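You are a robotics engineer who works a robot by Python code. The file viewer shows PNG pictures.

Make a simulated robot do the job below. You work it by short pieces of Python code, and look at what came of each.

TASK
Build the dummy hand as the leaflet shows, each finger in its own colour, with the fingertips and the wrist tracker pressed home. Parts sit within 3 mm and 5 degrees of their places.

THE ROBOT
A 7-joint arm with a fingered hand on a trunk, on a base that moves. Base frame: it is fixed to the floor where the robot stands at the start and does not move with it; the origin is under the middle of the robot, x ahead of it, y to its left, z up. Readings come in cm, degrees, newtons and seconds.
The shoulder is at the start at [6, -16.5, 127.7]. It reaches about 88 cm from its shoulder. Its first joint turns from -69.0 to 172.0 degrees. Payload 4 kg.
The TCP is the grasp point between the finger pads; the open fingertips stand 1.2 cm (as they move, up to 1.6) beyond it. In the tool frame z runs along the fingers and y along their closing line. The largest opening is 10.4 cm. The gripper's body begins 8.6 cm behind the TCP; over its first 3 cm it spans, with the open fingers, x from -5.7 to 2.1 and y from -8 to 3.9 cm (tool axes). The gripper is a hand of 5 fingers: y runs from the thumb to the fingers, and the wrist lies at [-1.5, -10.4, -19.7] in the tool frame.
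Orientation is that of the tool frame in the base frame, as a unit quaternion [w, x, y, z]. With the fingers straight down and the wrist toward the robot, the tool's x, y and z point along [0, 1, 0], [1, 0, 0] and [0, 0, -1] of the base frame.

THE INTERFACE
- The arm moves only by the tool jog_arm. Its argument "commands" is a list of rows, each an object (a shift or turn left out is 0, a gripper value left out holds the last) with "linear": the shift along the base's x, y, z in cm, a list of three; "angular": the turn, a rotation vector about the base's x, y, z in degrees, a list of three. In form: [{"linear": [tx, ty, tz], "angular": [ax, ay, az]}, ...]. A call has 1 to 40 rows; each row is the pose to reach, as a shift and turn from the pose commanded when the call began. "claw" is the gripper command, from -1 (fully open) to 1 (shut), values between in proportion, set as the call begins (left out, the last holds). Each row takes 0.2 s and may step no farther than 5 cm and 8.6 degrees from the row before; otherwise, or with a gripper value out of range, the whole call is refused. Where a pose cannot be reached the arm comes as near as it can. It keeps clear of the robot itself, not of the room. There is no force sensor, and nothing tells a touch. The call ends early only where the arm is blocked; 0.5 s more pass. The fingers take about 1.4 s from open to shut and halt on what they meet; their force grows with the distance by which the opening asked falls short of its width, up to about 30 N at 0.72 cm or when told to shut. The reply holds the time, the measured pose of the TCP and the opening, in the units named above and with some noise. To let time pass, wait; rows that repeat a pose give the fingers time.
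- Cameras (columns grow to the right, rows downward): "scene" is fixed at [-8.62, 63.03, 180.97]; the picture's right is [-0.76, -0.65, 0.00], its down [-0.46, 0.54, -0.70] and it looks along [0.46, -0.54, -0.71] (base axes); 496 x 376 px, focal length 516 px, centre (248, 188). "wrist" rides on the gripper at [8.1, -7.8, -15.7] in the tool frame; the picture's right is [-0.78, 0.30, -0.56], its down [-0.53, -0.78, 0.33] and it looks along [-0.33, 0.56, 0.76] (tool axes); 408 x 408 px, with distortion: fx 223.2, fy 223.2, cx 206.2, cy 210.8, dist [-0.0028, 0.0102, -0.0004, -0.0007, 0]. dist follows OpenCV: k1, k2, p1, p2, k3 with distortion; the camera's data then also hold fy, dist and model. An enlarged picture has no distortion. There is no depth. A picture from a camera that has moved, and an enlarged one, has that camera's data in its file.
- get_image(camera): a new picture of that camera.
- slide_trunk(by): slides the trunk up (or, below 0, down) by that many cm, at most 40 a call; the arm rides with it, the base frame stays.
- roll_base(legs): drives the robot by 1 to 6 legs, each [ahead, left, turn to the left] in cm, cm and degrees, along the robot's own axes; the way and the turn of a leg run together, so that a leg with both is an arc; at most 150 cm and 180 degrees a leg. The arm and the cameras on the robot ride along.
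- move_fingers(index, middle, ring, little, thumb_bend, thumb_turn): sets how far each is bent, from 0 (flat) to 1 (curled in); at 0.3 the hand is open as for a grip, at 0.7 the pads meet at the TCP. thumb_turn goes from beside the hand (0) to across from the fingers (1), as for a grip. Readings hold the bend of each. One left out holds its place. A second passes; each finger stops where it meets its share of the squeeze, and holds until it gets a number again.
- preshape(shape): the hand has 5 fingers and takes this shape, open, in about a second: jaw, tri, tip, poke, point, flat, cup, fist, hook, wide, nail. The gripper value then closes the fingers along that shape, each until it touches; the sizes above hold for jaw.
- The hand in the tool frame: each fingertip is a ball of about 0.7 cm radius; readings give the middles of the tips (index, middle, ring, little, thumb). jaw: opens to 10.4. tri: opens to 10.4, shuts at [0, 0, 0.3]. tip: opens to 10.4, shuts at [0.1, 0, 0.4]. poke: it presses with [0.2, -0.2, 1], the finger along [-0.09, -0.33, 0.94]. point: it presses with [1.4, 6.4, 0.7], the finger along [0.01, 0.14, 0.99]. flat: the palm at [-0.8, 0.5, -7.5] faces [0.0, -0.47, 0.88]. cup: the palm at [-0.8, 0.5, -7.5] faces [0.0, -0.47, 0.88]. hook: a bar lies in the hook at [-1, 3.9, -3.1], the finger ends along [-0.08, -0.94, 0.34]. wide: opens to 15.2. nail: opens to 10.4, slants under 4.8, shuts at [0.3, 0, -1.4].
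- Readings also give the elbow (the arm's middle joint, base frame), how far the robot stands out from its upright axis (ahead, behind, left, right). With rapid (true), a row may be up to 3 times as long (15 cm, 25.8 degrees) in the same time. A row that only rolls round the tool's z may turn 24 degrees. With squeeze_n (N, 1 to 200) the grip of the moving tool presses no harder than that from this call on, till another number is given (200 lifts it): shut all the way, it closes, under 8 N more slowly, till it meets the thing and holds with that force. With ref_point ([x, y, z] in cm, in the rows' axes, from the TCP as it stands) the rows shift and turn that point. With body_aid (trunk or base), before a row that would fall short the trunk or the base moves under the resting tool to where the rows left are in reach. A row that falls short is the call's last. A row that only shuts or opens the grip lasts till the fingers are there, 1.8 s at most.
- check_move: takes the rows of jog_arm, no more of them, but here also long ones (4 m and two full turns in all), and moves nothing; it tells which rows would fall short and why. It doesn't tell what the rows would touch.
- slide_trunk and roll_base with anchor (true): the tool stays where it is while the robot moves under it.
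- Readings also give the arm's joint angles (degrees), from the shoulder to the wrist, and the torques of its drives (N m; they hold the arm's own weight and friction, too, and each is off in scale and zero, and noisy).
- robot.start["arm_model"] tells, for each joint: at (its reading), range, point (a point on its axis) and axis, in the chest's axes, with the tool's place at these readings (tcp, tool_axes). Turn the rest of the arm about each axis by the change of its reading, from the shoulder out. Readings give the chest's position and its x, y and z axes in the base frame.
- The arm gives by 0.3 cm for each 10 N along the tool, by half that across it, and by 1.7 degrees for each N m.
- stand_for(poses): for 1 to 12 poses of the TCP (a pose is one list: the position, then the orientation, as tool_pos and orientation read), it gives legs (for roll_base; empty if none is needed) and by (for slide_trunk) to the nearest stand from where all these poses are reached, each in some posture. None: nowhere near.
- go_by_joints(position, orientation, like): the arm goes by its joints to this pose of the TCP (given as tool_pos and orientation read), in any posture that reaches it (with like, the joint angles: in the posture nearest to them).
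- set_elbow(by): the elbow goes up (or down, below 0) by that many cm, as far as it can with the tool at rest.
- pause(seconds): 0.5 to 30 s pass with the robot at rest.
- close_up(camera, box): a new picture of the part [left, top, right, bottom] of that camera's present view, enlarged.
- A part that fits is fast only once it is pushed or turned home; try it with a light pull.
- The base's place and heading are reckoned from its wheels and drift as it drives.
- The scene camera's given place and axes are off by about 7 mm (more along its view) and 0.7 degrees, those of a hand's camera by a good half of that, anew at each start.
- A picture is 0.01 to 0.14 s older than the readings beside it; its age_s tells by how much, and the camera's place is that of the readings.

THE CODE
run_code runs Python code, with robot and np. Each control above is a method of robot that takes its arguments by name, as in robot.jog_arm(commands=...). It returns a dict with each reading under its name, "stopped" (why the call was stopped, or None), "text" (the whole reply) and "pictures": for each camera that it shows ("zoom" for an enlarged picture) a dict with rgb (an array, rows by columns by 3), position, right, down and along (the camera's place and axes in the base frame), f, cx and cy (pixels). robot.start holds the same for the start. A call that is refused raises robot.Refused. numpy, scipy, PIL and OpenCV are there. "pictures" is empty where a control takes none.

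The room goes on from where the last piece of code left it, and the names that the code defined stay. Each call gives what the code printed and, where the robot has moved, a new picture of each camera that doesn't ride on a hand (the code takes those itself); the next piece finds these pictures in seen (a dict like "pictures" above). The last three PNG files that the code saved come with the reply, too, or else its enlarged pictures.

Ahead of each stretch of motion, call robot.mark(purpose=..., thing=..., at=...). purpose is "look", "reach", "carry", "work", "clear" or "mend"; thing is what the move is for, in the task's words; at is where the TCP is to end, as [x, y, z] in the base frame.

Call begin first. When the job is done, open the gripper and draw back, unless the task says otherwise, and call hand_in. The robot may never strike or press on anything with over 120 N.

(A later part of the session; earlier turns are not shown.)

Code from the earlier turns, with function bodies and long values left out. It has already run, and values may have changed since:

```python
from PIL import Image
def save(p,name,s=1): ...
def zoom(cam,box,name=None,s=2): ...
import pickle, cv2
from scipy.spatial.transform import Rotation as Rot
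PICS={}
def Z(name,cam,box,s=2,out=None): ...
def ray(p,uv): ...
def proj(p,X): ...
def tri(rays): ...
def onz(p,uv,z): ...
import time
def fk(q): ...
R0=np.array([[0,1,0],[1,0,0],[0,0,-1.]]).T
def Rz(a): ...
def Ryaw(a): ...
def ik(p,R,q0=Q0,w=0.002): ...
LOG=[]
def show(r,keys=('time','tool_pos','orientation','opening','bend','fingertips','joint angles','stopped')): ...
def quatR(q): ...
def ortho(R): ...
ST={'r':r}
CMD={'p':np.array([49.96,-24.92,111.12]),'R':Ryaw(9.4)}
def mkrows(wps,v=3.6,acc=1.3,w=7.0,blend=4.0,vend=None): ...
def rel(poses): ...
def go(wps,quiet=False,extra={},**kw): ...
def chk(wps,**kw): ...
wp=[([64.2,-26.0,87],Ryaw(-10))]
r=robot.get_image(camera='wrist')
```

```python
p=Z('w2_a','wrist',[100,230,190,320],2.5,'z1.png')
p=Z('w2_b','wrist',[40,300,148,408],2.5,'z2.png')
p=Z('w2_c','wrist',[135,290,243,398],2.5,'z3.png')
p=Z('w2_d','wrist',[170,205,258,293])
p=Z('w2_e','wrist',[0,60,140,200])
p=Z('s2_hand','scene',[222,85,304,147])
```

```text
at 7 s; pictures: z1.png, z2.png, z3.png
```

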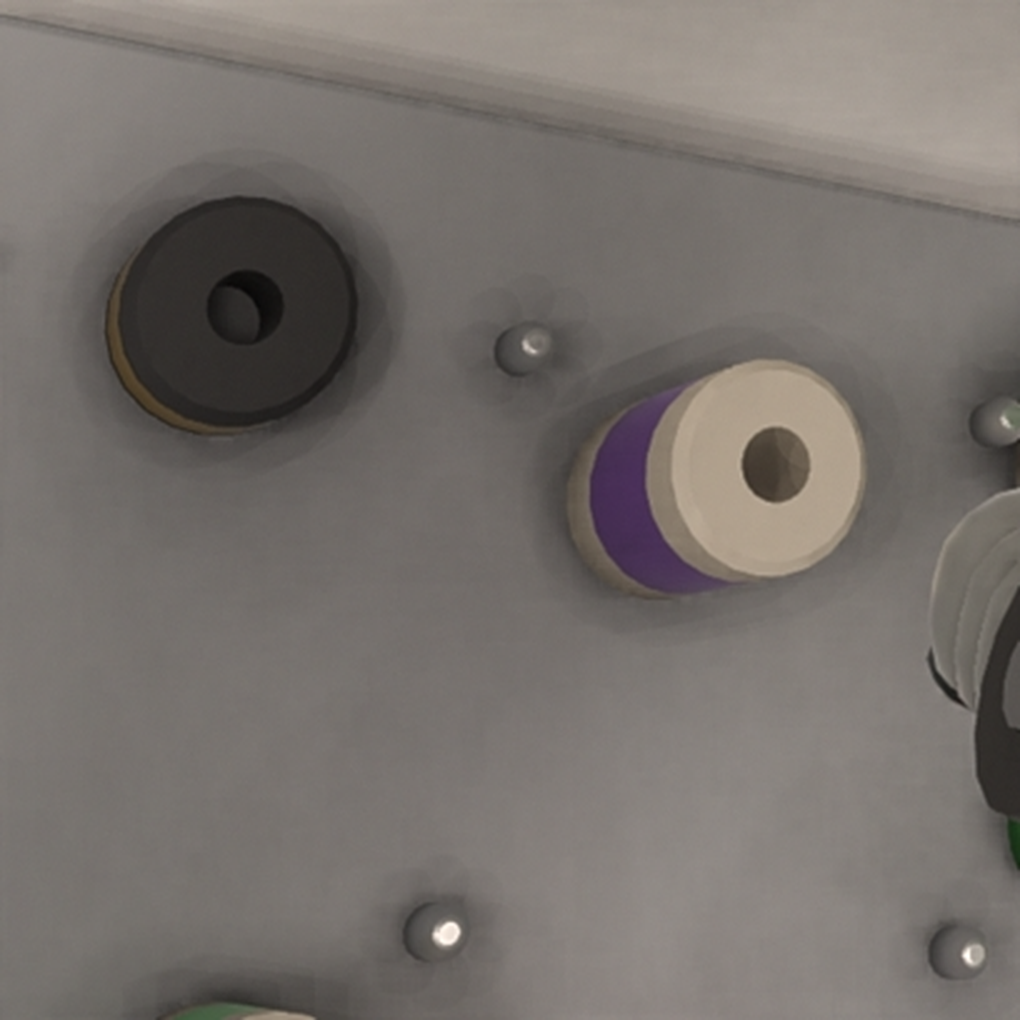

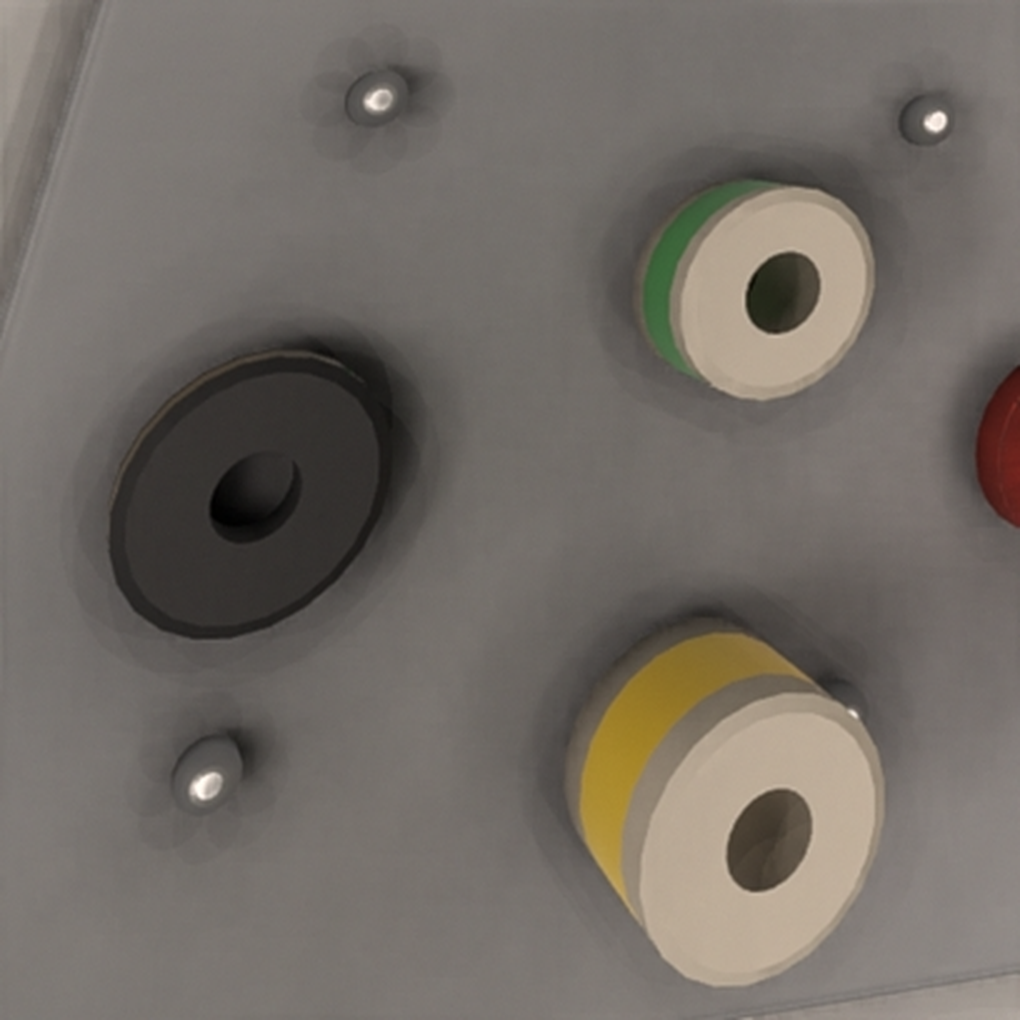

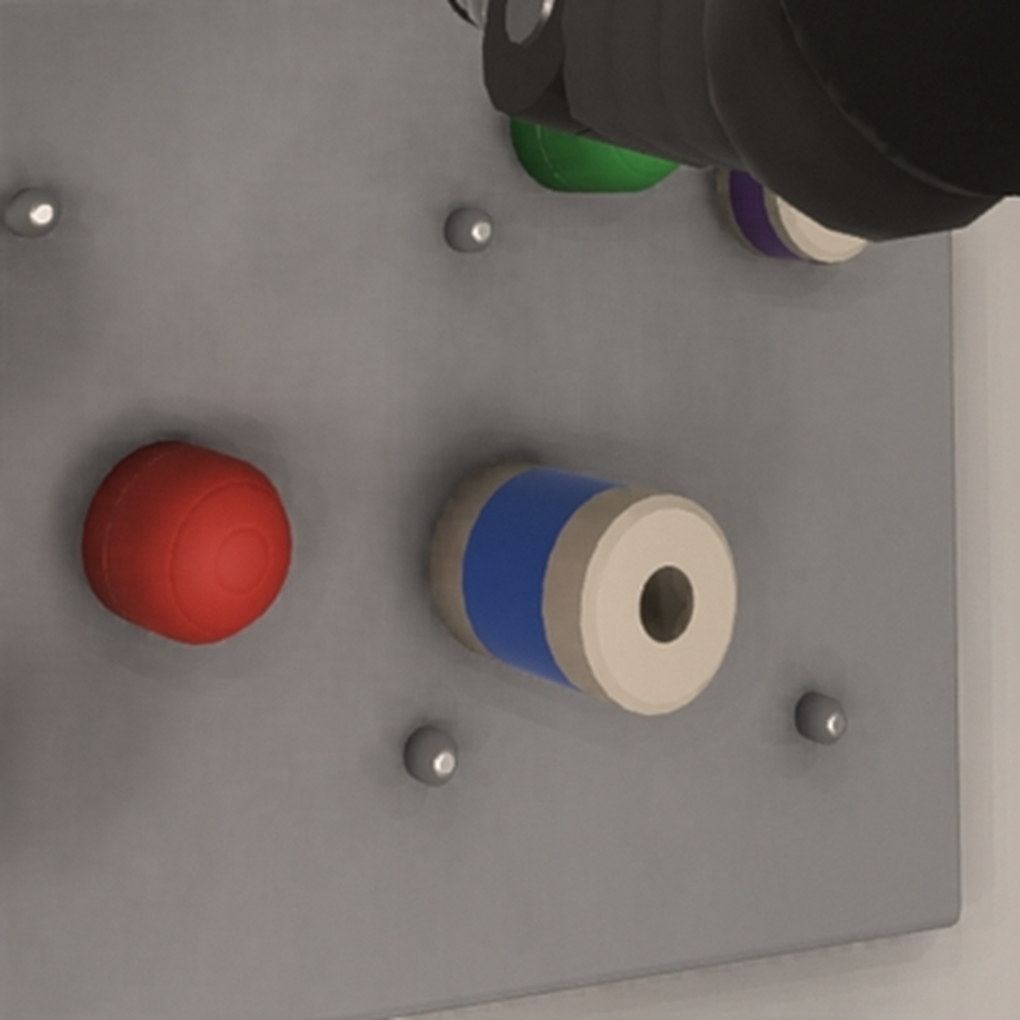

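```python
lib=r'''
from scipy.ndimage import map_coordinates, gaussian_filter1d
def Exp(w):
    th=np.sqrt(w[0]*w[0]+w[1]*w[1]+w[2]*w[2])
    K=np.array([[0,-w[2],w[1]],[w[2],0,-w[0]],[-w[1],w[0],0]])
    if th<1e-9: return np.eye(3)+K
    return np.eye(3)+np.sin(th)/th*K+(1-np.cos(th))/th**2*K@K
D2R=np.pi/180
def prep(name):
    p=PICS[name]
    if 'R0' not in p:
        p['R0']=ortho(np.array([p['right'],p['down'],p['along']]).T);p['C0']=np.array(p['position'],float)
        p.setdefault('view',name.split('_')[0])
    return p
def camnames(p): return ['scene'] if p['cam']=='scene' else ['wrist','v_'+p['view']]
def campose(p,P):
    d=P[p['cam']];R=p['R0']@Exp(d[3:]*D2R);C=p['C0']+p['R0']@d[:3]
    if p['cam']=='wrist':
        n=P.get('v_'+p['view'])
        if n is not None: R=Exp(n[3:]*D2R)@R;C=C+n[:3]
    return R,C
def pj(p,R,C,X):
    c=(np.atleast_2d(X)-C)@R
    return np.stack([p['cx']+p['f']*c[:,0]/c[:,2],p['cy']+p['f']*c[:,1]/c[:,2]],1)
def cproj(name,X):
    p=prep(name);return pj(p,*campose(p,P),X)
def cray(name,uv):
    p=prep(name);R,C=campose(p,P);d=R@np.array([(uv[0]-p['cx'])/p['f'],(uv[1]-p['cy'])/p['f'],1.]);return C,d/np.linalg.norm(d)
def conz(name,uv,z):
    o,d=cray(name,uv);return o+d*(z-o[2])/d[2]
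def frame(pos,tilt,C):
    a=np.array([tilt[0]*D2R,tilt[1]*D2R,1.]);a/=np.linalg.norm(a)
    d=C-pos;da=d@a;dp=d-da*a;D=np.linalg.norm(dp);e1=dp/D
    e2=np.array([a[1]*e1[2]-a[2]*e1[1],a[2]*e1[0]-a[0]*e1[2],a[0]*e1[1]-a[1]*e1[0]])
    return a,e1,e2,D,da
# a sample is (r,z,phi,kind,nr,nz,label); kind 0: on a circle, 1: on a silhouette (phi = side)
def samples(typ,dm,D,da,feat=None):
    S=[]
    def circ(r,z,a0,a1,n,lab):
        for ph in np.linspace(a0,a1,n)*D2R: S.append((r,z,ph,0,1,0,lab))
    def sil(r0,z0,r1,z1,n,lab,t0=0.08,t1=0.92):
        l=np.hypot(r1-r0,z1-z0);nr,nz=(z1-z0)/l,-(r1-r0)/l
        for t in np.linspace(t0,t1,n):
            for s in(-1,1): S.append((r0+(r1-r0)*t,z0+(z1-z0)*t,s,1,nr,nz,lab))
    def topfar(R,H,c,n,lab='top'):
        for ph in np.linspace(100,260,n)*D2R:
            vis=(D*np.cos(ph)-R)+(da-H+c)>0
            S.append((R,H-c,ph,0,1,0,lab) if vis else (R-c,H,ph,0,1,0,lab))
    def botnear(R,c,n,lab='bot'):
        for ph in np.linspace(-78,78,n)*D2R:
            vis=(D*np.cos(ph)-R)-(da-c)>0
            S.append((R-c,0,ph,0,1,0,lab) if vis else (R,c,ph,0,1,0,lab))
    if typ in('seg','ring'):
        R,H,rh,b0,b1,c=dm
        circ(rh,H,0,345,24,'hole');topfar(R,H,c,16);botnear(R,c,14)
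        sil(R,c,R,H-c,10 if typ=='seg' else 3,'sil')
        circ(R,b0*H,-72,72,14,'b0');circ(R,b1*H,-72,72,14,'b1')
    elif typ=='rod':
        rr,H,rt,ht=dm
        sil(rr,0,rr,H-ht,24,'sil',0.06,0.98);sil(rr,H-ht,rt,H,2,'cone',0.3,0.7);circ(rt,H,125,235,7,'top');circ(rr,0,-60,60,7,'bot')
    elif typ=='tip':
        R,H,R2,h2,c=dm   # cone from R (z=0) to R2 (z=H-h2), then an elliptic dome
        botnear(R,c,14);sil(R,c,R2,H-h2,8,'sil')
        for ph in np.linspace(105,255,16)*D2R:
            # silhouette of the dome at this azimuth
            A=(D*np.cos(ph))/R2;B=(da-(H-h2))/h2;m=np.hypot(A,B);t=np.arctan2(B,A)-np.arccos(min(1,1/m))
            S.append((R2*np.cos(t),H-h2+h2*np.sin(t),ph,2,np.cos(t)/R2,np.sin(t)/h2,'top'))
    elif typ=='disc':
        R,H,c=dm
        topfar(R,H,c,24);botnear(R,c,24);sil(R,c,R,H-c,3,'sil')
    elif typ=='circle':
        circ(dm[0],dm[1],0,350,36,'hole')
    if feat is not None: S=[s for s in S if s[6] in feat]
    return S
def contour(typ,pos,tilt,dm,C,feat=None):
    a,e1,e2,D,da=frame(pos,tilt,C)
    S=samples(typ,dm,D,da,feat);A=np.array([s[:6] for s in S],float)
    r,z,ph,k,nr,nz=A.T
    cs=np.clip((r+nz/np.where(k==1,nr,1)*(z-da))/D,-1,1)
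    ph=np.where(k==1,ph*np.arccos(cs),ph)
    e=np.cos(ph)[:,None]*e1+np.sin(ph)[:,None]*e2;t=-np.sin(ph)[:,None]*e1+np.cos(ph)[:,None]*e2
    X=pos+r[:,None]*e+z[:,None]*a
    Tm=-nz[:,None]*e+nr[:,None]*a
    N=nr[:,None]*e+nz[:,None]*a
    T=np.where((k==1)[:,None],Tm,t)
    T=np.where((k==2)[:,None],np.cross(N,C-X),T)
    return X,T/np.linalg.norm(T,axis=1)[:,None],[s[6] for s in S]
BOD={}  # name -> dict(typ, dims param name)
def bodynames(b): return [n for n in (b+'.p',b+'.t',BOD[b]['dims'],BOD[b].get('z')) if n is not None and n in P]
def bodypose(b,P):
    pos=P[b+'.p']
    if BOD[b].get('z'): pos=np.array([pos[0],pos[1],P[BOD[b]['z']][0]])
    return pos,P.get(b+'.t',(0,0))
def segdist(C,X,A,B):
    # least distance between the sight lines C->X and the segment A-B
    ts=np.linspace(0,1,max(2,int(np.linalg.norm(B-A)/0.25)+1));Q=A+ts[:,None]*(B-A)
    d=X-C;L=np.linalg.norm(d,axis=1);d=d/L[:,None]
    s=np.minimum((Q-C)@d.T,L[None,:])
    return np.linalg.norm(C+s[:,:,None]*d[None]-Q[:,None,:],axis=2).min(0)
def measure(name,b,w=4,feat=None,occ=(),gmin=2.5):
    p=prep(name);R,C=campose(p,P);pos,tilt=bodypose(b,P)
    X,T,lab=contour(BOD[b]['typ'],pos,tilt,P[BOD[b]['dims']],C,feat)
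    u=pj(p,R,C,X);t=pj(p,R,C,X+0.01*T)-u;t/=np.linalg.norm(t,axis=1)[:,None]+1e-12;n=np.stack([-t[:,1],t[:,0]],1)
    if 'img' not in p: p['img']=np.asarray(p['rgb'],np.float32)
    img=p['img'];h,wd=img.shape[:2]
    s=np.arange(-w-2,w+2.01,0.25);o=np.array([-1.,0,1])
    G=u[:,None,None,:]+s[None,:,None,None]*n[:,None,None,:]+o[None,None,:,None]*t[:,None,None,:]
    pr=np.stack([map_coordinates(img[:,:,c],[G[...,1]-0.5,G[...,0]-0.5],order=1,mode='nearest').mean(2) for c in range(3)],-1)
    g=np.linalg.norm(gaussian_filter1d(pr,2.5,axis=1,order=1,mode='nearest'),axis=2)*4
    pk=(g[:,1:-1]>=g[:,:-2])&(g[:,1:-1]>g[:,2:])&(np.abs(s[1:-1])<=w)[None]
    sc=np.where(pk,np.minimum(g[:,1:-1],25+0.1*g[:,1:-1])*np.exp(-0.5*(s[1:-1]/(0.7*w))**2)[None],0)
    i=sc.argmax(1)+1;k=np.arange(len(u));g0,g1,g2=g[k,i-1],g[k,i],g[k,i+1]
    off=s[i]+0.25*np.clip(0.5*(g0-g2)/(g0-2*g1+g2-1e-9),-1,1)
    ok=(sc.max(1)>0)&(g1>gmin)&(u[:,0]>3)&(u[:,0]<wd-3)&(u[:,1]>3)&(u[:,1]<h-3)&(((X-C)@R)[:,2]>0)
    for A,B,rad in occ: ok&=segdist(C,X,np.array(A,float),np.array(B,float))>rad
    wt=np.where(ok,np.minimum(1,g1/14),0)
    return dict(name=name,b=b,feat=feat,m=u+off[:,None]*n,n=n,wt=wt,lab=lab,u=u)
def edgeblock(M,sig=0.45):
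    p=prep(M['name']);b=M['b'];ok=M['wt']>0
    def f(P):
        R,C=campose(p,P);pos,tilt=bodypose(b,P)
        X,_,_=contour(BOD[b]['typ'],pos,tilt,P[BOD[b]['dims']],C,M['feat'])
        return (((pj(p,R,C,X)-M['m'])*M['n']).sum(1)*M['wt']/sig)[ok]
    return (f,camnames(p)+bodynames(b),True,M['name']+':'+b)
def pointblock(name,getX,names,uv,sig=0.6):
    p=prep(name);uv=np.array(uv,float)
    return (lambda P:(pj(p,*campose(p,P),getX(P))[0]-uv)/sig,camnames(p)+names,True,name+':'+names[0])
def solve(blocks,free,iters=6,k=2.0,cov=False):
    free=[n for n in dict.fromkeys(free) if n in P];off={};n=0
    for f in free: off[f]=n;n+=len(P[f])
    for it in range(iters):
        H=np.zeros((n,n));g=np.zeros(n)
        for fn,names,rob,_ in blocks:
            names=[x for x in names if x in off]
            if not names: continue
            r0=fn(P)
            if len(r0)==0: continue
            J=[];idx=[]
            for nm in names:
                x0=P[nm]
                for j in range(len(x0)):
                    if nm in PRI and PRI[nm][1][j]<1e-5: continue
                    x=x0.copy();x[j]+=1e-4;P[nm]=x;J.append((fn(P)-r0)/1e-4);idx.append(off[nm]+j)
                P[nm]=x0
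            if not idx: continue
            J=np.array(J).T;w=1/(1+(r0/k)**2) if rob else np.ones(len(r0))
            H[np.ix_(idx,idx)]+=J.T@(J*w[:,None]);g[idx]+=J.T@(w*r0)
        for f in free:
            sl=slice(off[f],off[f]+len(P[f]))
            if f in PRI:
                m,s=PRI[f];H[sl,sl]+=np.diag(1/s**2);g[sl]+=(P[f]-m)/s**2
            else: H[sl,sl]+=np.eye(len(P[f]))*1e-3
        dx=-np.linalg.solve(H,g)
        for f in free: P[f]=P[f]+dx[off[f]:off[f]+len(P[f])]
        if np.abs(dx).max()<2e-3: break
    Cv=np.linalg.inv(H)
    return {f:np.sqrt(np.diag(Cv)[off[f]:off[f]+len(P[f])]) for f in free}
def setp(name,val,sig=None):
    P[name]=np.array(val,float)
    if sig is not None: PRI[name]=(P[name].copy(),np.ones(len(P[name]))*np.array(sig,float))
def addview(v,sig=(0.03,0.03,0.03,0.03,0.03,0.03)): setp('v_'+v,np.zeros(6),sig)
def draw(name,Ms=(),bodies=(),pts=(),s=2.5,out=None,crop=None):
    p=prep(name);im=cv2.resize(np.asarray(p['rgb'],np.uint8),None,fx=s,fy=s,interpolation=cv2.INTER_CUBIC)
    R,C=campose(p,P)
    def dot(u,col,r=2):
        if np.all(np.abs(u)<5000): cv2.circle(im,(int(u[0]*s*8-4),int(u[1]*s*8-4)),int(r*8),col,-1,cv2.LINE_AA,3)
    for M in Ms:
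        if M['name']!=name: continue
        for m,w in zip(M['m'],M['wt']):
            if w>0: dot(m,(0,255,255),2.6)
    for b in list(bodies)+[M['b'] for M in Ms if M['name']==name]:
        pos,tilt=bodypose(b,P);X,_,_=contour(BOD[b]['typ'],pos,tilt,P[BOD[b]['dims']],C)
        for u in pj(p,R,C,X): dot(u,(255,0,0),1.4)
    for X in pts: dot(pj(p,R,C,X)[0],(255,0,255),3)
    if crop is not None: im=im[crop[1]:crop[3],crop[0]:crop[2]]
    if out: Image.fromarray(im).save(out)
    return im
'''
open('lib.py','w').write(lib);exec(lib)
P={};PRI={}
setp('scene',np.zeros(6),[0.9,0.9,1.3,0.8,0.8,0.8]);setp('wrist',np.zeros(6),[0.3,0.3,0.45,0.35,0.35,0.35])
addview('w0',[0.6,0.6,0.08,0.05,0.05,0.6]);addview('w1');addview('w2')
OBS={
'greenL':{'s_trayR':(530,100),'w0_trayR':(789,404),'w1_trayR':(848,384)},
'purpleL':{'s_trayR':(440,292),'w0_trayR':(612,354),'w1_trayR':(661,325),'w2_a':(776,464)},
'blueL':{'s_trayR':(884,267),'w0_trayR':(673,604),'w1_trayR':(697,668),'w2_c':(666,604)},
'yellowL':{'s_trayR':(781,535),'w0_trayR':(361,518),'w1_trayR':(373,595),'w2_b':(769,840)},
'greenS':{'s_trayR':(594,516),'w0_trayR':(408,432),'w1_trayR':(432,448),'w2_b':(783,292)},
'purpleS':{'s_trayR':(789,168),'w0_trayR':(819,595),'w1_trayR':(847,598)},
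'ringA':{'s_trayR':(274,481),'w0_trayR':(463,287),'w1_trayR':(504,223),'w2_a':(245,307)},
'ringB':{'s_trayR':(567,719),'w0_trayR':(228,430),'w1_trayR':(235,442),'w2_b':(256,497)},
'rodPt':{'s_rods':(668,73),'w1_rods':(939,574)},'rodBt':{'s_rods':(575,63),'w1_rods':(835,359)},'rodGt':{'s_rods':(482,96),'w1_rods':(699,173)},'rodYt':{'s_rods':(399,230),'w1_rods':(510,111)},'rodRt':{'s_rods':(329,680),'w1_rods':(187,353)},
'rodPb':{'s_rods':(700,355),'w1_rods':(804,843),'w0_stand':(674,106)},'rodBb':{'s_rods':(616,408),'w1_rods':(681,721)},'rodGb':{'s_rods':(531,469),'w1_rods':(548,598)},'rodYb':{'s_rods':(447,565),'w1_rods':(399,504)},'rodRb':{'s_rods':(363,892),'w1_rods':(146,582)},
'pin':{'s_stand':(862,500),'w0_stand':(320,566),'w1_stand':(436,625)},
}
blocks=[]
for k,o in OBS.items():
    setp('pt_'+k,tri([cray(n,np.array(uv)/2.5) for n,uv in o.items()])[0])
    for n,uv in o.items(): blocks.append(pointblock(n,(lambda k:lambda P:P['pt_'+k])(k),['pt_'+k],np.array(uv)/2.5,0.5))
for c in 'PBGYR': blocks.append(((lambda c:lambda P:(P['pt_rod'+c+'t']-P['pt_rod'+c+'b'])[:2]/0.02)(c),['pt_rod'+c+'t','pt_rod'+c+'b'],False,'vert'))
blocks.append((lambda P:np.array([P['pt_ringA'][2]-P['pt_ringB'][2]])/0.01,['pt_ringA','pt_ringB'],False,'lvl'))
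sd=solve(blocks,list(P),iters=10,k=30);sd=solve(blocks,list(P),iters=10)
for k in P: print(k,P[k],sd[k])
print(np.sqrt(np.mean(np.concatenate([b[0](P) for b in blocks])**2)))
```

```text
scene [-0.09 -0.29  0.76 -0.39  0.69  0.59] [0.54 0.43 0.54 0.13 0.17 0.19]
wrist [-0.03  0.34 -0.39 -0.24 -0.31  0.23] [0.25 0.21 0.35 0.16 0.11 0.19]
v_w0 [ 0.19  0.14  0.01  0.01 -0.01 -0.14] [0.12 0.12 0.07 0.05 0.05 0.08]
v_w1 [ 0.   -0.01  0.   -0.    0.01  0.01] [0.03 0.03 0.03 0.03 0.03 0.03]
v_w2 [-0.    0.01 -0.    0.    0.   -0.01] [0.03 0.03 0.03 0.03 0.03 0.03]
pt_greenL [ 64.27 -31.07  80.99] [0.19 0.21 0.37]
pt_purpleL [ 62.63 -26.07  79.96] [0.19 0.22 0.37]
pt_blueL [ 55.65 -31.86  80.64] [0.18 0.21 0.36]
pt_yellowL [ 52.49 -24.28  80.58] [0.2  0.22 0.36]
pt_greenS [ 56.44 -23.36  79.37] [0.2  0.22 0.37]
pt_purpleS [ 60.38 -35.06  78.61] [0.18 0.21 0.37]
pt_ringA [ 63.06 -21.27  77.88] [0.2  0.22 0.37]
pt_ringB [ 54.16 -19.7   77.88] [0.21 0.22 0.37]
pt_rodPt [72.01 -8.64 97.84] [0.24 0.25 0.37]
pt_rodBt [71.65 -6.28 99.65] [0.24 0.26 0.37]
pt_rodGt [ 71.31  -3.91 100.56] [0.25 0.26 0.37]
pt_rodYt [70.99 -1.54 99.35] [0.25 0.27 0.37]
pt_rodRt [70.47  1.73 92.02] [0.26 0.27 0.37]
pt_rodPb [72.01 -8.65 91.61] [0.24 0.25 0.37]
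pt_rodBb [71.66 -6.28 92.12] [0.24 0.26 0.37]
pt_rodGb [71.31 -3.91 92.5 ] [0.25 0.26 0.37]
pt_rodYb [70.99 -1.53 92.12] [0.25 0.27 0.37]
pt_rodRb [70.47  1.73 87.12] [0.26 0.27 0.37]
pt_pin [66.29 -5.81 81.73] [0.24 0.25 0.37]
0.5087470806187722
at 7 s; pictures: none, as the robot has not moved
```

```python
def toolpose(r): return np.array(r['tool_pos'],float),quatR(r['orientation'])
r=ST['r'];tp,tR=toolpose(r)
p=prep('w2_d')
print('cam in tool',tR.T@(p['C0']-tp),'\n',np.round(tR.T@p['R0'],4).tolist())
p0=prep('w0_trayR');tp0,tR0=toolpose(robot.start)
print('cam in tool',tR0.T@(p0['C0']-tp0),'\n',np.round(tR0.T@p0['R0'],4).tolist())
tips=[tp+tR@np.array(t) for t in r['fingertips']]
def drawballs(name,cs,rad=0.7,s=2.5,out=None):
    p=prep(name);im=draw(name,s=s);R,C=campose(p,P)
    for c in cs:
        d=(c-C)/np.linalg.norm(c-C);e1=np.cross(d,[0,0,1.]);e1/=np.linalg.norm(e1);e2=np.cross(d,e1)
        for a in np.linspace(0,2*np.pi,40):
            u=pj(p,R,C,c+rad*(np.cos(a)*e1+np.sin(a)*e2))[0]
            cv2.circle(im,(int(u[0]*s),int(u[1]*s)),1,(255,0,0),-1)
    Image.fromarray(im).save(out)
drawballs('w2_d',tips,out='z1.png');drawballs('s2_hand',tips,out='z2.png')
```

```text
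cam in tool [  8.03  -7.78 -15.83] 
 [[-0.7759, -0.5342, -0.3355], [0.2958, -0.7779, 0.5544], [-0.5572, 0.3309, 0.7616]]
cam in tool [  7.96  -7.73 -15.65] 
 [[-0.7763, -0.535, -0.3334], [0.2968, -0.7768, 0.5555], [-0.5562, 0.3322, 0.7618]]
at 7 s; pictures: z1.png, z2.png
```

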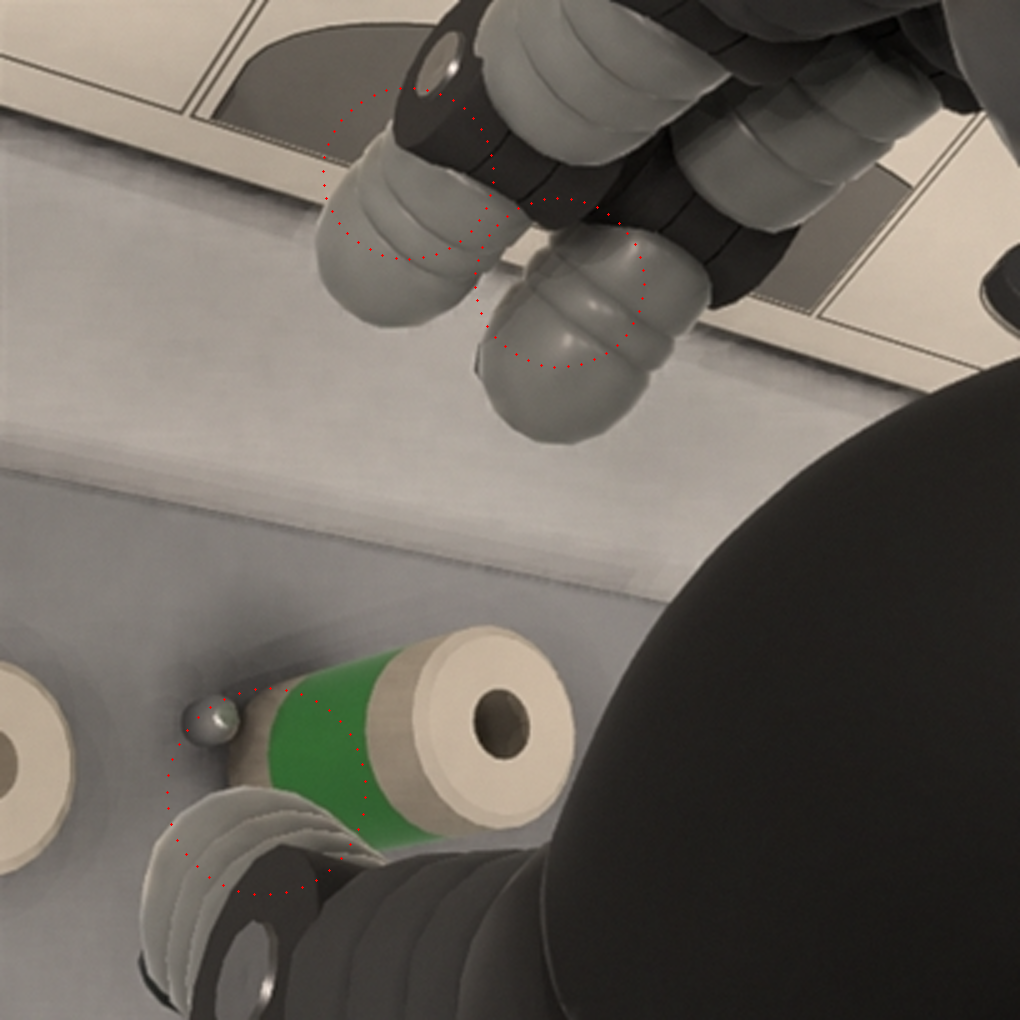

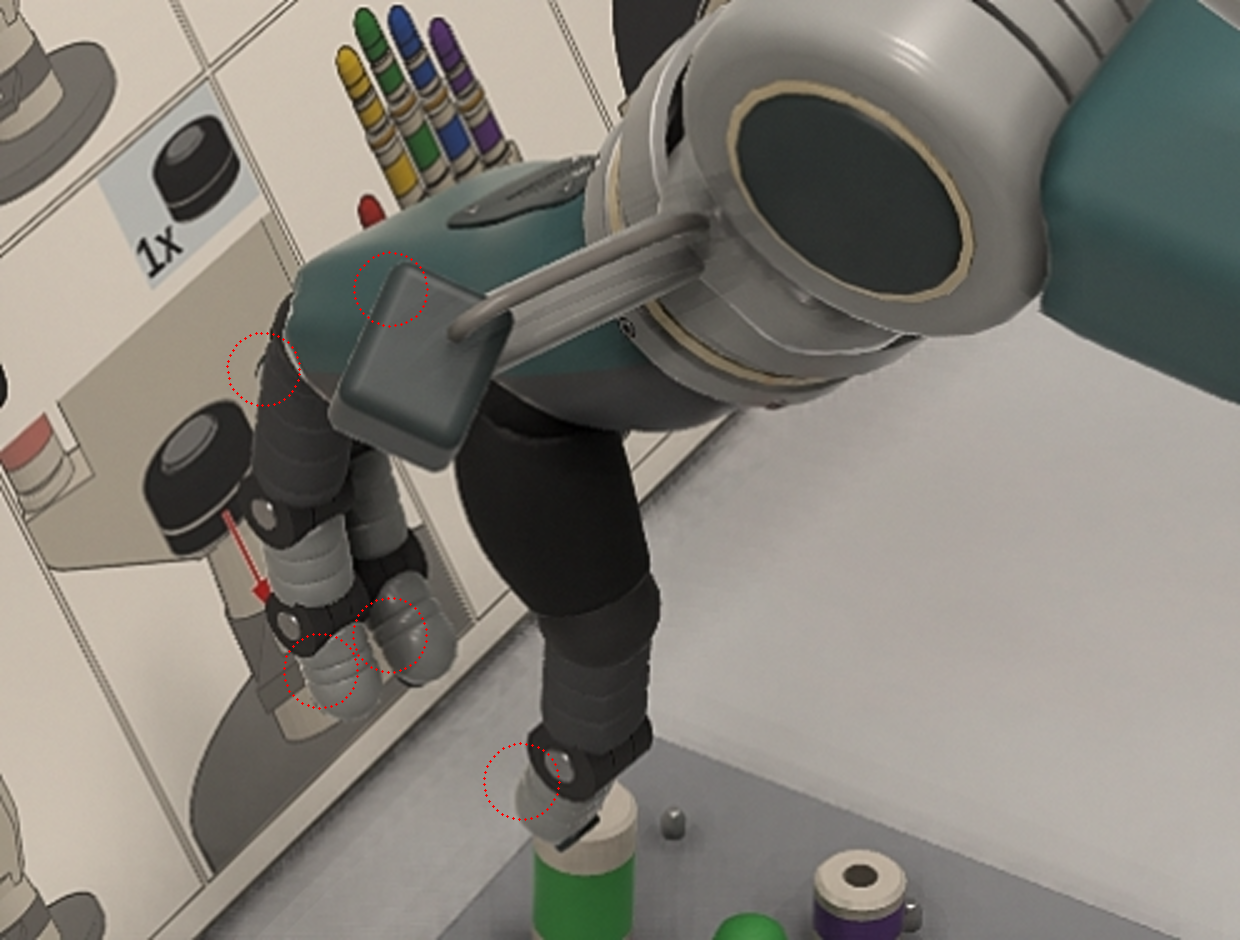

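```python
MR=ortho(tR0.T@p0['R0']);MT=np.array([8.07,-7.78,-15.71])
def toolfrom(name,P=None):
    p=prep(name);R=p['R0'];C=p['C0']
    if P is not None and 'v_'+p['view'] in P:
        n=P['v_'+p['view']];R=Exp(n[3:]*D2R)@R;C=C+n[:3]
    Rt=R@MR.T;return C-Rt@MT,Rt
for n in ['w0_trayR','w1_trayR','w2_d']:
    a,b=toolfrom(n);print(n,a,Rot.from_matrix(b@R0.T).as_rotvec(degrees=True))
FT=np.array(ST['r']['fingertips'])
def tipX(view,t): return lambda P:(lambda a,b:a+b@t)(*toolfrom(view,P))
FB=[]
for i,uv,us in [(0,(398,244),(343,682)),(1,(563,362),(420,648)),(4,(245,890),(553,806))]:
    FB.append(pointblock('w2_d',tipX('w2_d',FT[i]),['v_w2'],np.array(uv)/2.5,2.5))
    FB.append(pointblock('s2_hand',tipX('w2_d',FT[i]),['v_w2'],np.array(us)/2.5,1.5))
sd=solve(blocks+FB,list(P),iters=10,k=30);sd=solve(blocks+FB,list(P),iters=10)
for k in P: print(k,P[k],sd[k])
print(np.sqrt(np.mean(np.concatenate([b[0](P) for b in blocks])**2)),[b[0](P) for b in FB])
```

```text
w0_trayR [ 34.1  -43.77 110.99] [-0. -0.  0.]
w1_trayR [ 49.87 -25.   111.07] [ 0.   -0.04  9.34]
w2_d [ 63.94 -26.05  87.01] [ 0.08  0.21 -9.92]
scene [-0.96 -0.47  1.04 -0.32  0.84  0.71] [0.43 0.34 0.38 0.13 0.16 0.17]
wrist [ 0.09 -0.27 -0.15 -0.41 -0.1   0.35] [0.04 0.05 0.15 0.11 0.09 0.17]
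v_w0 [ 0.1   0.25  0.04  0.01 -0.03 -0.11] [0.11 0.11 0.06 0.05 0.05 0.08]
v_w1 [ 0.01 -0.04 -0.   -0.02  0.01 -0.  ] [0.03 0.03 0.03 0.03 0.03 0.03]
v_w2 [-0.01  0.04 -0.01  0.01  0.   -0.01] [0.03 0.03 0.03 0.03 0.03 0.03]
pt_greenL [ 64.87 -31.08  81.12] [0.08 0.08 0.12]
pt_purpleL [ 63.24 -26.07  80.09] [0.07 0.08 0.12]
pt_blueL [ 56.24 -31.83  80.78] [0.07 0.08 0.11]
pt_yellowL [ 53.11 -24.24  80.69] [0.07 0.08 0.11]
pt_greenS [ 57.07 -23.34  79.48] [0.07 0.08 0.12]
pt_purpleS [ 60.96 -35.06  78.74] [0.08 0.08 0.13]
pt_ringA [ 63.69 -21.29  77.99] [0.07 0.08 0.12]
pt_ringB [ 54.8  -19.68  77.99] [0.08 0.08 0.12]
pt_rodPt [72.66 -8.66 97.94] [0.11 0.1  0.12]
pt_rodBt [72.31 -6.29 99.74] [0.11 0.1  0.12]
pt_rodGt [ 71.97  -3.92 100.65] [0.12 0.1  0.13]
pt_rodYt [71.67 -1.56 99.44] [0.12 0.11 0.13]
pt_rodRt [71.17  1.7  92.1 ] [0.13 0.11 0.13]
pt_rodPb [72.67 -8.68 91.71] [0.11 0.1  0.13]
pt_rodBb [72.32 -6.3  92.23] [0.11 0.1  0.13]
pt_rodGb [71.98 -3.93 92.6 ] [0.12 0.1  0.13]
pt_rodYb [71.67 -1.56 92.21] [0.12 0.11 0.13]
pt_rodRb [71.18  1.69 87.2 ] [0.13 0.11 0.14]
pt_pin [66.97 -5.84 81.82] [0.11 0.1  0.13]
0.565195259534499 [array([0.03, 0.43]), array([1.52, 0.78]), array([-1.8 , -0.95]), array([-0.64,  0.24]), array([ 1.43, -0.34]), array([-0.61, -2.81])]
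at 7 s; pictures: none, as the robot has not moved
```

```python
setp('zt',[77.1])
def addbody(b,typ,xy,dims,sig,z='zt',zpos=0):
    BOD[b]=dict(typ=typ,dims=b+'.d',z=z);setp(b+'.p',[xy[0],xy[1],zpos],[50,50,1e-6 if z else 50]);setp(b+'.d',dims,sig)
for b,R_ in [('greenL',1.0),('purpleL',1.0),('blueL',1.0),('yellowL',1.0),('greenS',0.9),('purpleS',0.9)]:
    X=P['pt_'+b];addbody(b,'seg',X,[R_,X[2]-77.1,0.33,0.22,0.78,0.1],[.2,1,.1,.1,.1,0.03])
for b in ['ringA','ringB']:
    X=P['pt_'+b];addbody(b,'ring',X,[1.07,X[2]-77.1,0.33,0.25,0.75,0.1],[.2,1,.1,.1,.1,0.03])
for c in 'PBGYR':
    X=P['pt_rod'+c+'b'];addbody('rod'+c,'rod',X,[0.28,P['pt_rod'+c+'t'][2]-X[2],0.15,0.3],[.1,1,.1,.1],z=None,zpos=X[2])
for b,o in {'greenT':{'s_trayR':(685,224),'w1_trayR':(762,518)},'redT':{'s_trayR':(756,437),'w1_trayR':(528,580),'w2_c':(243,560)}}.items():
    X=tri([cray(n,np.array(uv)/2.5) for n,uv in o.items()])[0];print(b,X)
    addbody(b,'tip',X,[0.87,X[2]-77.1,0.8,0.7,0.05],[.2,1,.2,.3,0.03])
VIS={'s_trayR':['greenL','purpleL','blueL','yellowL','greenS','purpleS','ringA','ringB','greenT','redT'],
'w0_trayR':['greenL','purpleL','blueL','yellowL','greenS','purpleS','ringA','ringB','greenT','redT'],
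'w1_trayR':['greenL','purpleL','blueL','yellowL','greenS','purpleS','ringA','ringB','greenT','redT'],
'w2_a':['purpleL','ringA'],'w2_b':['yellowL','greenS','ringB'],'w2_c':['blueL','redT'],'w2_d':['greenL'],
's_rods':['rodP','rodB','rodG','rodY','rodR'],'w1_rods':['rodP','rodB','rodG','rodY','rodR']}
def bfree(bs): return [n for b in bs for n in bodynames(b)]
allb=list(BOD)
t0=time.time()
for w in (5,3):
    Ms=[measure(n,b,w=w) for n,bs in VIS.items() for b in bs]
    sd=solve([edgeblock(M) for M in Ms],bfree(allb),iters=3)
print(time.time()-t0)
for b in allb: print(b,P[b+'.p'],P[b+'.d'])
print(P['zt'])
draw('s_trayR',Ms,out='z1.png');draw('w2_a',Ms,out='z2.png');draw('w1_rods',Ms,out='z3.png');
```

```text
greenT [ 60.97 -31.49  79.55]
redT [ 55.98 -27.34  79.43]
3.955509662628174
greenL [ 64.88 -31.09   0.  ] [0.99 4.01 0.34 0.25 0.74 0.11]
purpleL [ 63.23 -26.08   0.  ] [1.   3.   0.35 0.25 0.75 0.11]
blueL [ 56.23 -31.84   0.  ] [0.99 3.71 0.34 0.25 0.74 0.1 ]
yellowL [ 53.1  -24.26   0.  ] [1.01 3.6  0.35 0.25 0.75 0.13]
greenS [ 57.06 -23.36   0.  ] [0.9  2.39 0.35 0.25 0.74 0.11]
purpleS [ 60.97 -35.08   0.  ] [0.87 1.65 0.33 0.24 0.75 0.09]
ringA [ 63.69 -21.3    0.  ] [1.08 0.9  0.35 0.11 0.74 0.11]
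ringB [ 54.8  -19.69   0.  ] [1.09 0.89 0.35 0.12 0.74 0.11]
rodP [72.67 -8.69 91.65] [0.29 6.13 0.12 0.15]
rodB [72.34 -6.31 92.14] [0.29 7.69 0.08 0.21]
rodG [72.01 -3.94 92.54] [0.29 8.16 0.12 0.17]
rodY [71.67 -1.57 92.14] [0.29 7.32 0.18 0.2 ]
rodR [71.2   1.69 87.17] [0.29 4.93 0.17 0.2 ]
greenT [ 61.15 -31.69   0.  ] [0.86 2.63 0.87 1.14 0.14]
redT [ 56.02 -27.38   0.  ] [0.87 2.61 0.86 1.17 0.13]
[77.07]
at 7 s; pictures: z1.png, z2.png, z3.png
```

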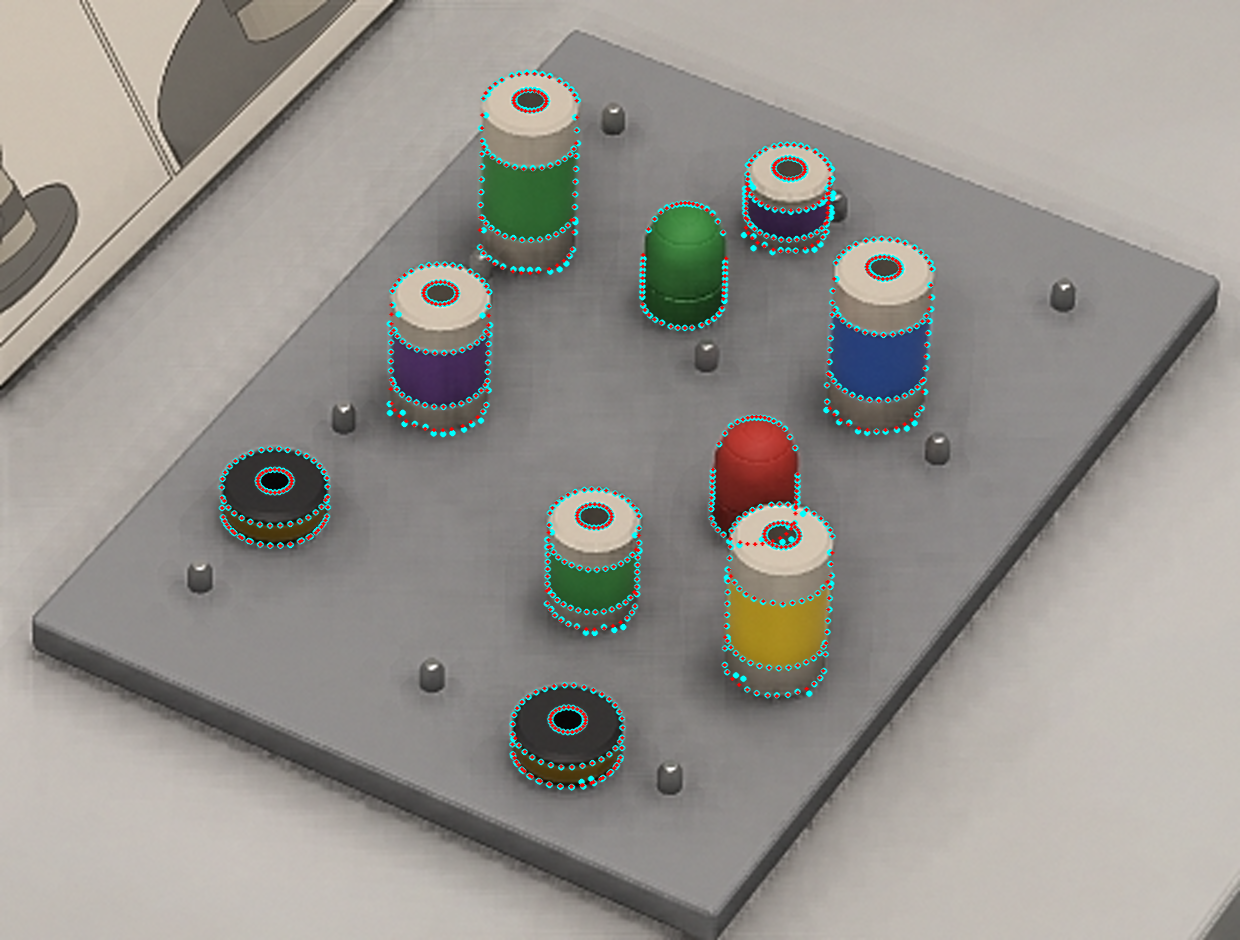

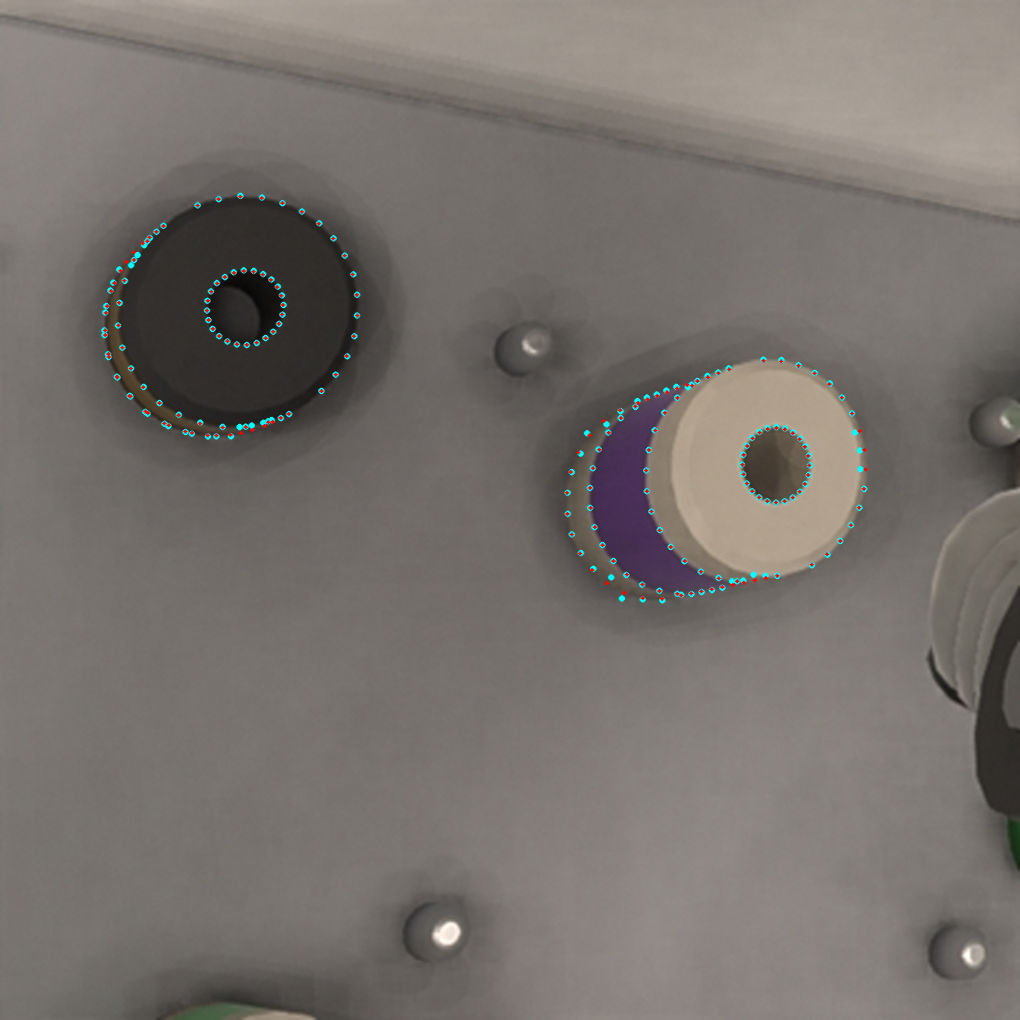

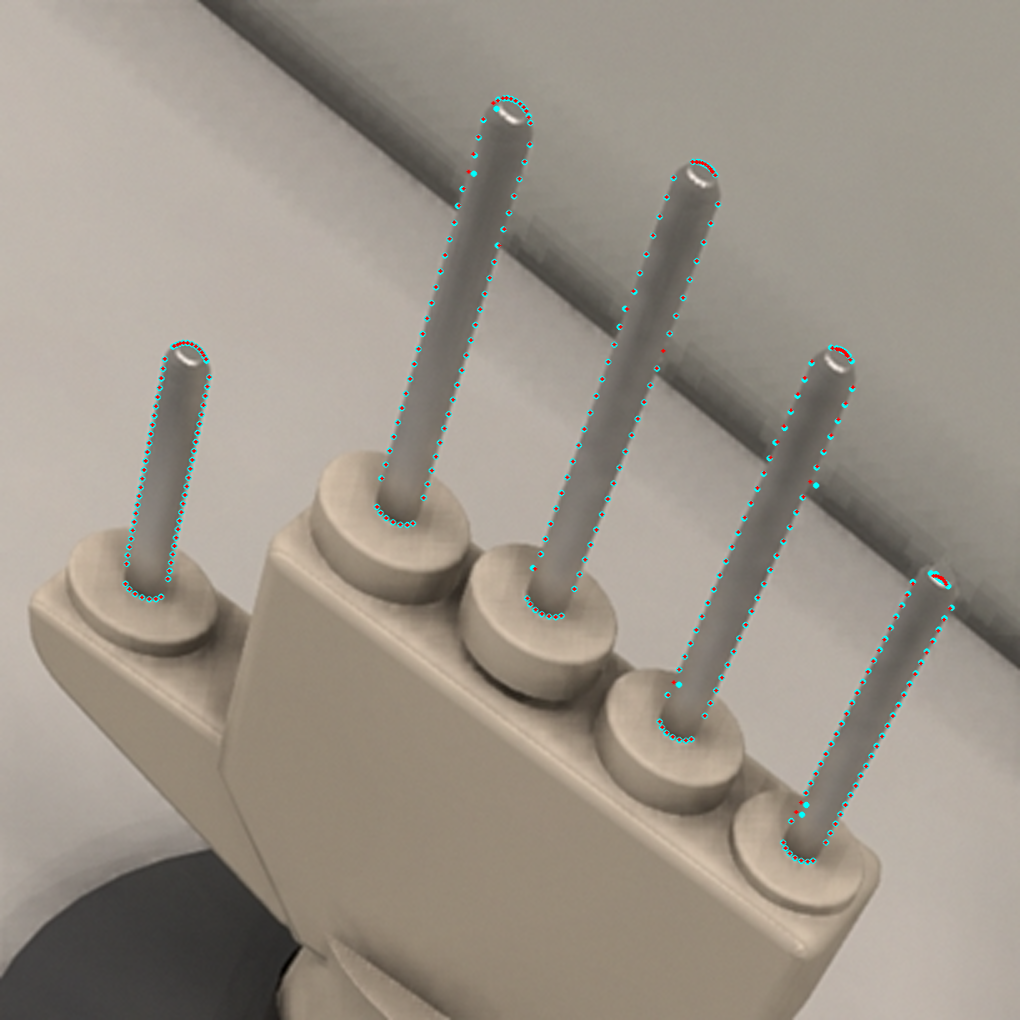

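```python
SG=[.004,.004,.004,.003,.003,.01]
for b,(R_,H) in {'greenL':(1,4.0),'purpleL':(1,3.0),'blueL':(1,3.7),'yellowL':(1,3.6),'greenS':(.9,2.4),'purpleS':(.9,1.6)}.items():
    setp(b+'.d',[R_-0.003,H,0.347,.25,.75,.11],[.01,.03,.01,.005,.005,.02])
for b in ['ringA','ringB']: BOD[b]['dims']='ring.d'
setp('ring.d',[1.085,0.9,0.347,0.2,0.75,0.11],[.02,.02,.01,.05,.02,.02])
for b in ['greenT','redT']: BOD[b]['dims']='tip.d'
setp('tip.d',[0.87,2.62,0.86,1.15,0.1],[.05,.1,.05,.3,.03])
for c,H in zip('PBGYR',[6.3,7.6,8.1,7.3,4.9]): setp('rod'+c+'.d',[0.293,H,0.15,0.3],[.01,.05,.01,.03])
CAMS=['scene','wrist','v_w0','v_w1','v_w2']
for w in (3,2):
    Ms=[measure(n,b,w=w,feat=None if BOD[b]['typ']!='seg' else ('hole','top','sil','b0','b1')) for n,bs in VIS.items() for b in bs]
    sd=solve([edgeblock(M) for M in Ms]+FB,bfree(allb)+CAMS,iters=4)
for k in CAMS+['zt','ring.d','tip.d']: print(k,P[k],sd[k])
for b in allb: print(b,P[b+'.p'],P[BOD[b]['dims']])
print([ (M['name'],M['b'],round(float(np.median(np.abs(edgeblock(M,1)[0](P)))),2)) for M in Ms])
print([b[0](P) for b in FB])
a,Rt=toolfrom('w2_d',P)
def ontoolx(name,uv,x0):
    o,d=cray(name,np.array(uv)/2.5);o=Rt.T@(o-a);d=Rt.T@d;X=o+d*(x0-o[0])/d[0];return X
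for k,uv,x0 in [('thumb meta widest',(547,490),0),('thumb meta low',(588,600),0),('thumb mcp',(600,610),0),('thumb ip',(592,760),0),('idx dip',(315,620),0.6),('idx pip',(295,505),0.6),('idx mcp',(320,370),0.6),('idx base',(330,320),.6)]:
    print(k,ontoolx('s2_hand',uv,x0))
```

```text
scene [-0.67 -0.72  1.42 -0.39  0.73  0.79] [0.31 0.08 0.22 0.02 0.11 0.11]
wrist [ 0.07 -0.26 -0.13 -0.39 -0.03  0.39] [0.03 0.04 0.13 0.09 0.06 0.12]
v_w0 [ 0.03  0.28  0.09  0.06 -0.01 -0.17] [0.07 0.08 0.04 0.04 0.04 0.03]
v_w1 [ 0.01 -0.04 -0.01 -0.02  0.01  0.03] [0.03 0.03 0.03 0.02 0.03 0.02]
v_w2 [-0.01  0.04  0.   -0.01 -0.01 -0.03] [0.03 0.03 0.03 0.03 0.03 0.02]
zt [77.1] [0.11]
ring.d [1.08 0.91 0.35 0.13 0.75 0.12] [0.   0.01 0.   0.01 0.01 0.01]
tip.d [0.87 2.6  0.86 1.13 0.14] [0.   0.01 0.   0.04 0.01]
greenL [ 64.88 -31.1    0.  ] [0.99 4.   0.34 0.25 0.74 0.11]
purpleL [ 63.24 -26.09   0.  ] [1.   3.   0.35 0.26 0.75 0.12]
blueL [ 56.24 -31.83   0.  ] [1.   3.7  0.34 0.25 0.74 0.11]
yellowL [ 53.12 -24.25   0.  ] [1.01 3.6  0.35 0.25 0.75 0.12]
greenS [ 57.07 -23.35   0.  ] [0.9  2.4  0.35 0.25 0.75 0.12]
purpleS [ 61.   -35.07   0.  ] [0.89 1.6  0.33 0.25 0.75 0.11]
ringA [ 63.7  -21.31   0.  ] [1.08 0.91 0.35 0.13 0.75 0.12]
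ringB [ 54.82 -19.69   0.  ] [1.08 0.91 0.35 0.13 0.75 0.12]
rodP [72.59 -8.73 91.76] [0.29 6.33 0.15 0.28]
rodB [72.25 -6.36 92.26] [0.29 7.61 0.15 0.24]
rodG [71.92 -4.   92.66] [0.29 8.11 0.15 0.25]
rodY [71.59 -1.64 92.26] [0.29 7.32 0.15 0.24]
rodR [71.14  1.61 87.3 ] [0.29 4.94 0.15 0.25]
greenT [ 61.18 -31.69   0.  ] [0.87 2.6  0.86 1.13 0.14]
redT [ 56.03 -27.37   0.  ] [0.87 2.6  0.86 1.13 0.14]
[('s_trayR', 'greenL', 0.08), ('s_trayR', 'purpleL', 0.11), ('s_trayR', 'blueL', 0.07), ('s_trayR', 'yellowL', 0.12), ('s_trayR', 'greenS', 0.1), ('s_trayR', 'purpleS', 0.16), ('s_trayR', 'ringA', 0.1), ('s_trayR', 'ringB', 0.1), ('s_trayR', 'greenT', 0.15), ('s_trayR', 'redT', 0.16), ('w0_trayR', 'greenL', 0.2), ('w0_trayR', 'purpleL', 0.17), ('w0_trayR', 'blueL', 0.17), ('w0_trayR', 'yellowL', 0.21), ('w0_trayR', 'greenS', 0.23), ('w0_trayR', 'purpleS', 0.18), ('w0_trayR', 'ringA', 0.14), ('w0_trayR', 'ringB', 0.13), ('w0_trayR', 'greenT', 0.05), ('w0_trayR', 'redT', 0.07), ('w1_trayR', 'greenL', 0.19), ('w1_trayR', 'purpleL', 0.2), ('w1_trayR', 'blueL', 0.12), ('w1_trayR', 'yellowL', 0.16), ('w1_trayR', 'greenS', 0.24), ('w1_trayR', 'purpleS', 0.22), ('w1_trayR', 'ringA', 0.1), ('w1_trayR', 'ringB', 0.1), ('w1_trayR', 'greenT', 0.12), ('w1_trayR', 'redT', 0.09), ('w2_a', 'purpleL', 0.19), ('w2_a', 'ringA', 0.17), ('w2_b', 'yellowL', 0.16), ('w2_b', 'greenS', 0.19), ('w2_b', 'ringB', 0.22), ('w2_c', 'blueL', 0.16), ('w2_c', 'redT', 0.15), ('w2_d', 'greenL', 0.19), ('s_rods', 'rodP', 0.1), ('s_rods', 'rodB', 0.08), ('s_rods', 'rodG', 0.07), ('s_rods', 'rodY', 0.07), ('s_rods', 'rodR', 0.08), ('w1_rods', 'rodP', 0.07), ('w1_rods', 'rodB', 0.07), ('w1_rods', 'rodG', 0.05), ('w1_rods', 'rodY', 0.05), ('w1_rods', 'rodR', 0.04)]
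[array([0.02, 0.41]), array([1.44, 0.85]), array([-1.79, -0.98]), array([-0.67,  0.24]), array([ 1.55, -0.28]), array([-0.6 , -2.65])]
thumb meta widest [ 0.   -2.27 -6.65]
thumb meta low [ 0.   -3.42 -4.84]
thumb mcp [ 0.   -3.75 -4.81]
thumb ip [ 0.   -3.62 -1.24]
idx dip [ 0.6   3.55 -0.48]
idx pip [ 0.6   4.1  -2.88]
idx mcp [ 0.6   3.32 -6.43]
idx base [ 0.6   3.03 -7.72]
at 7 s; pictures: none, as the robot has not moved
```

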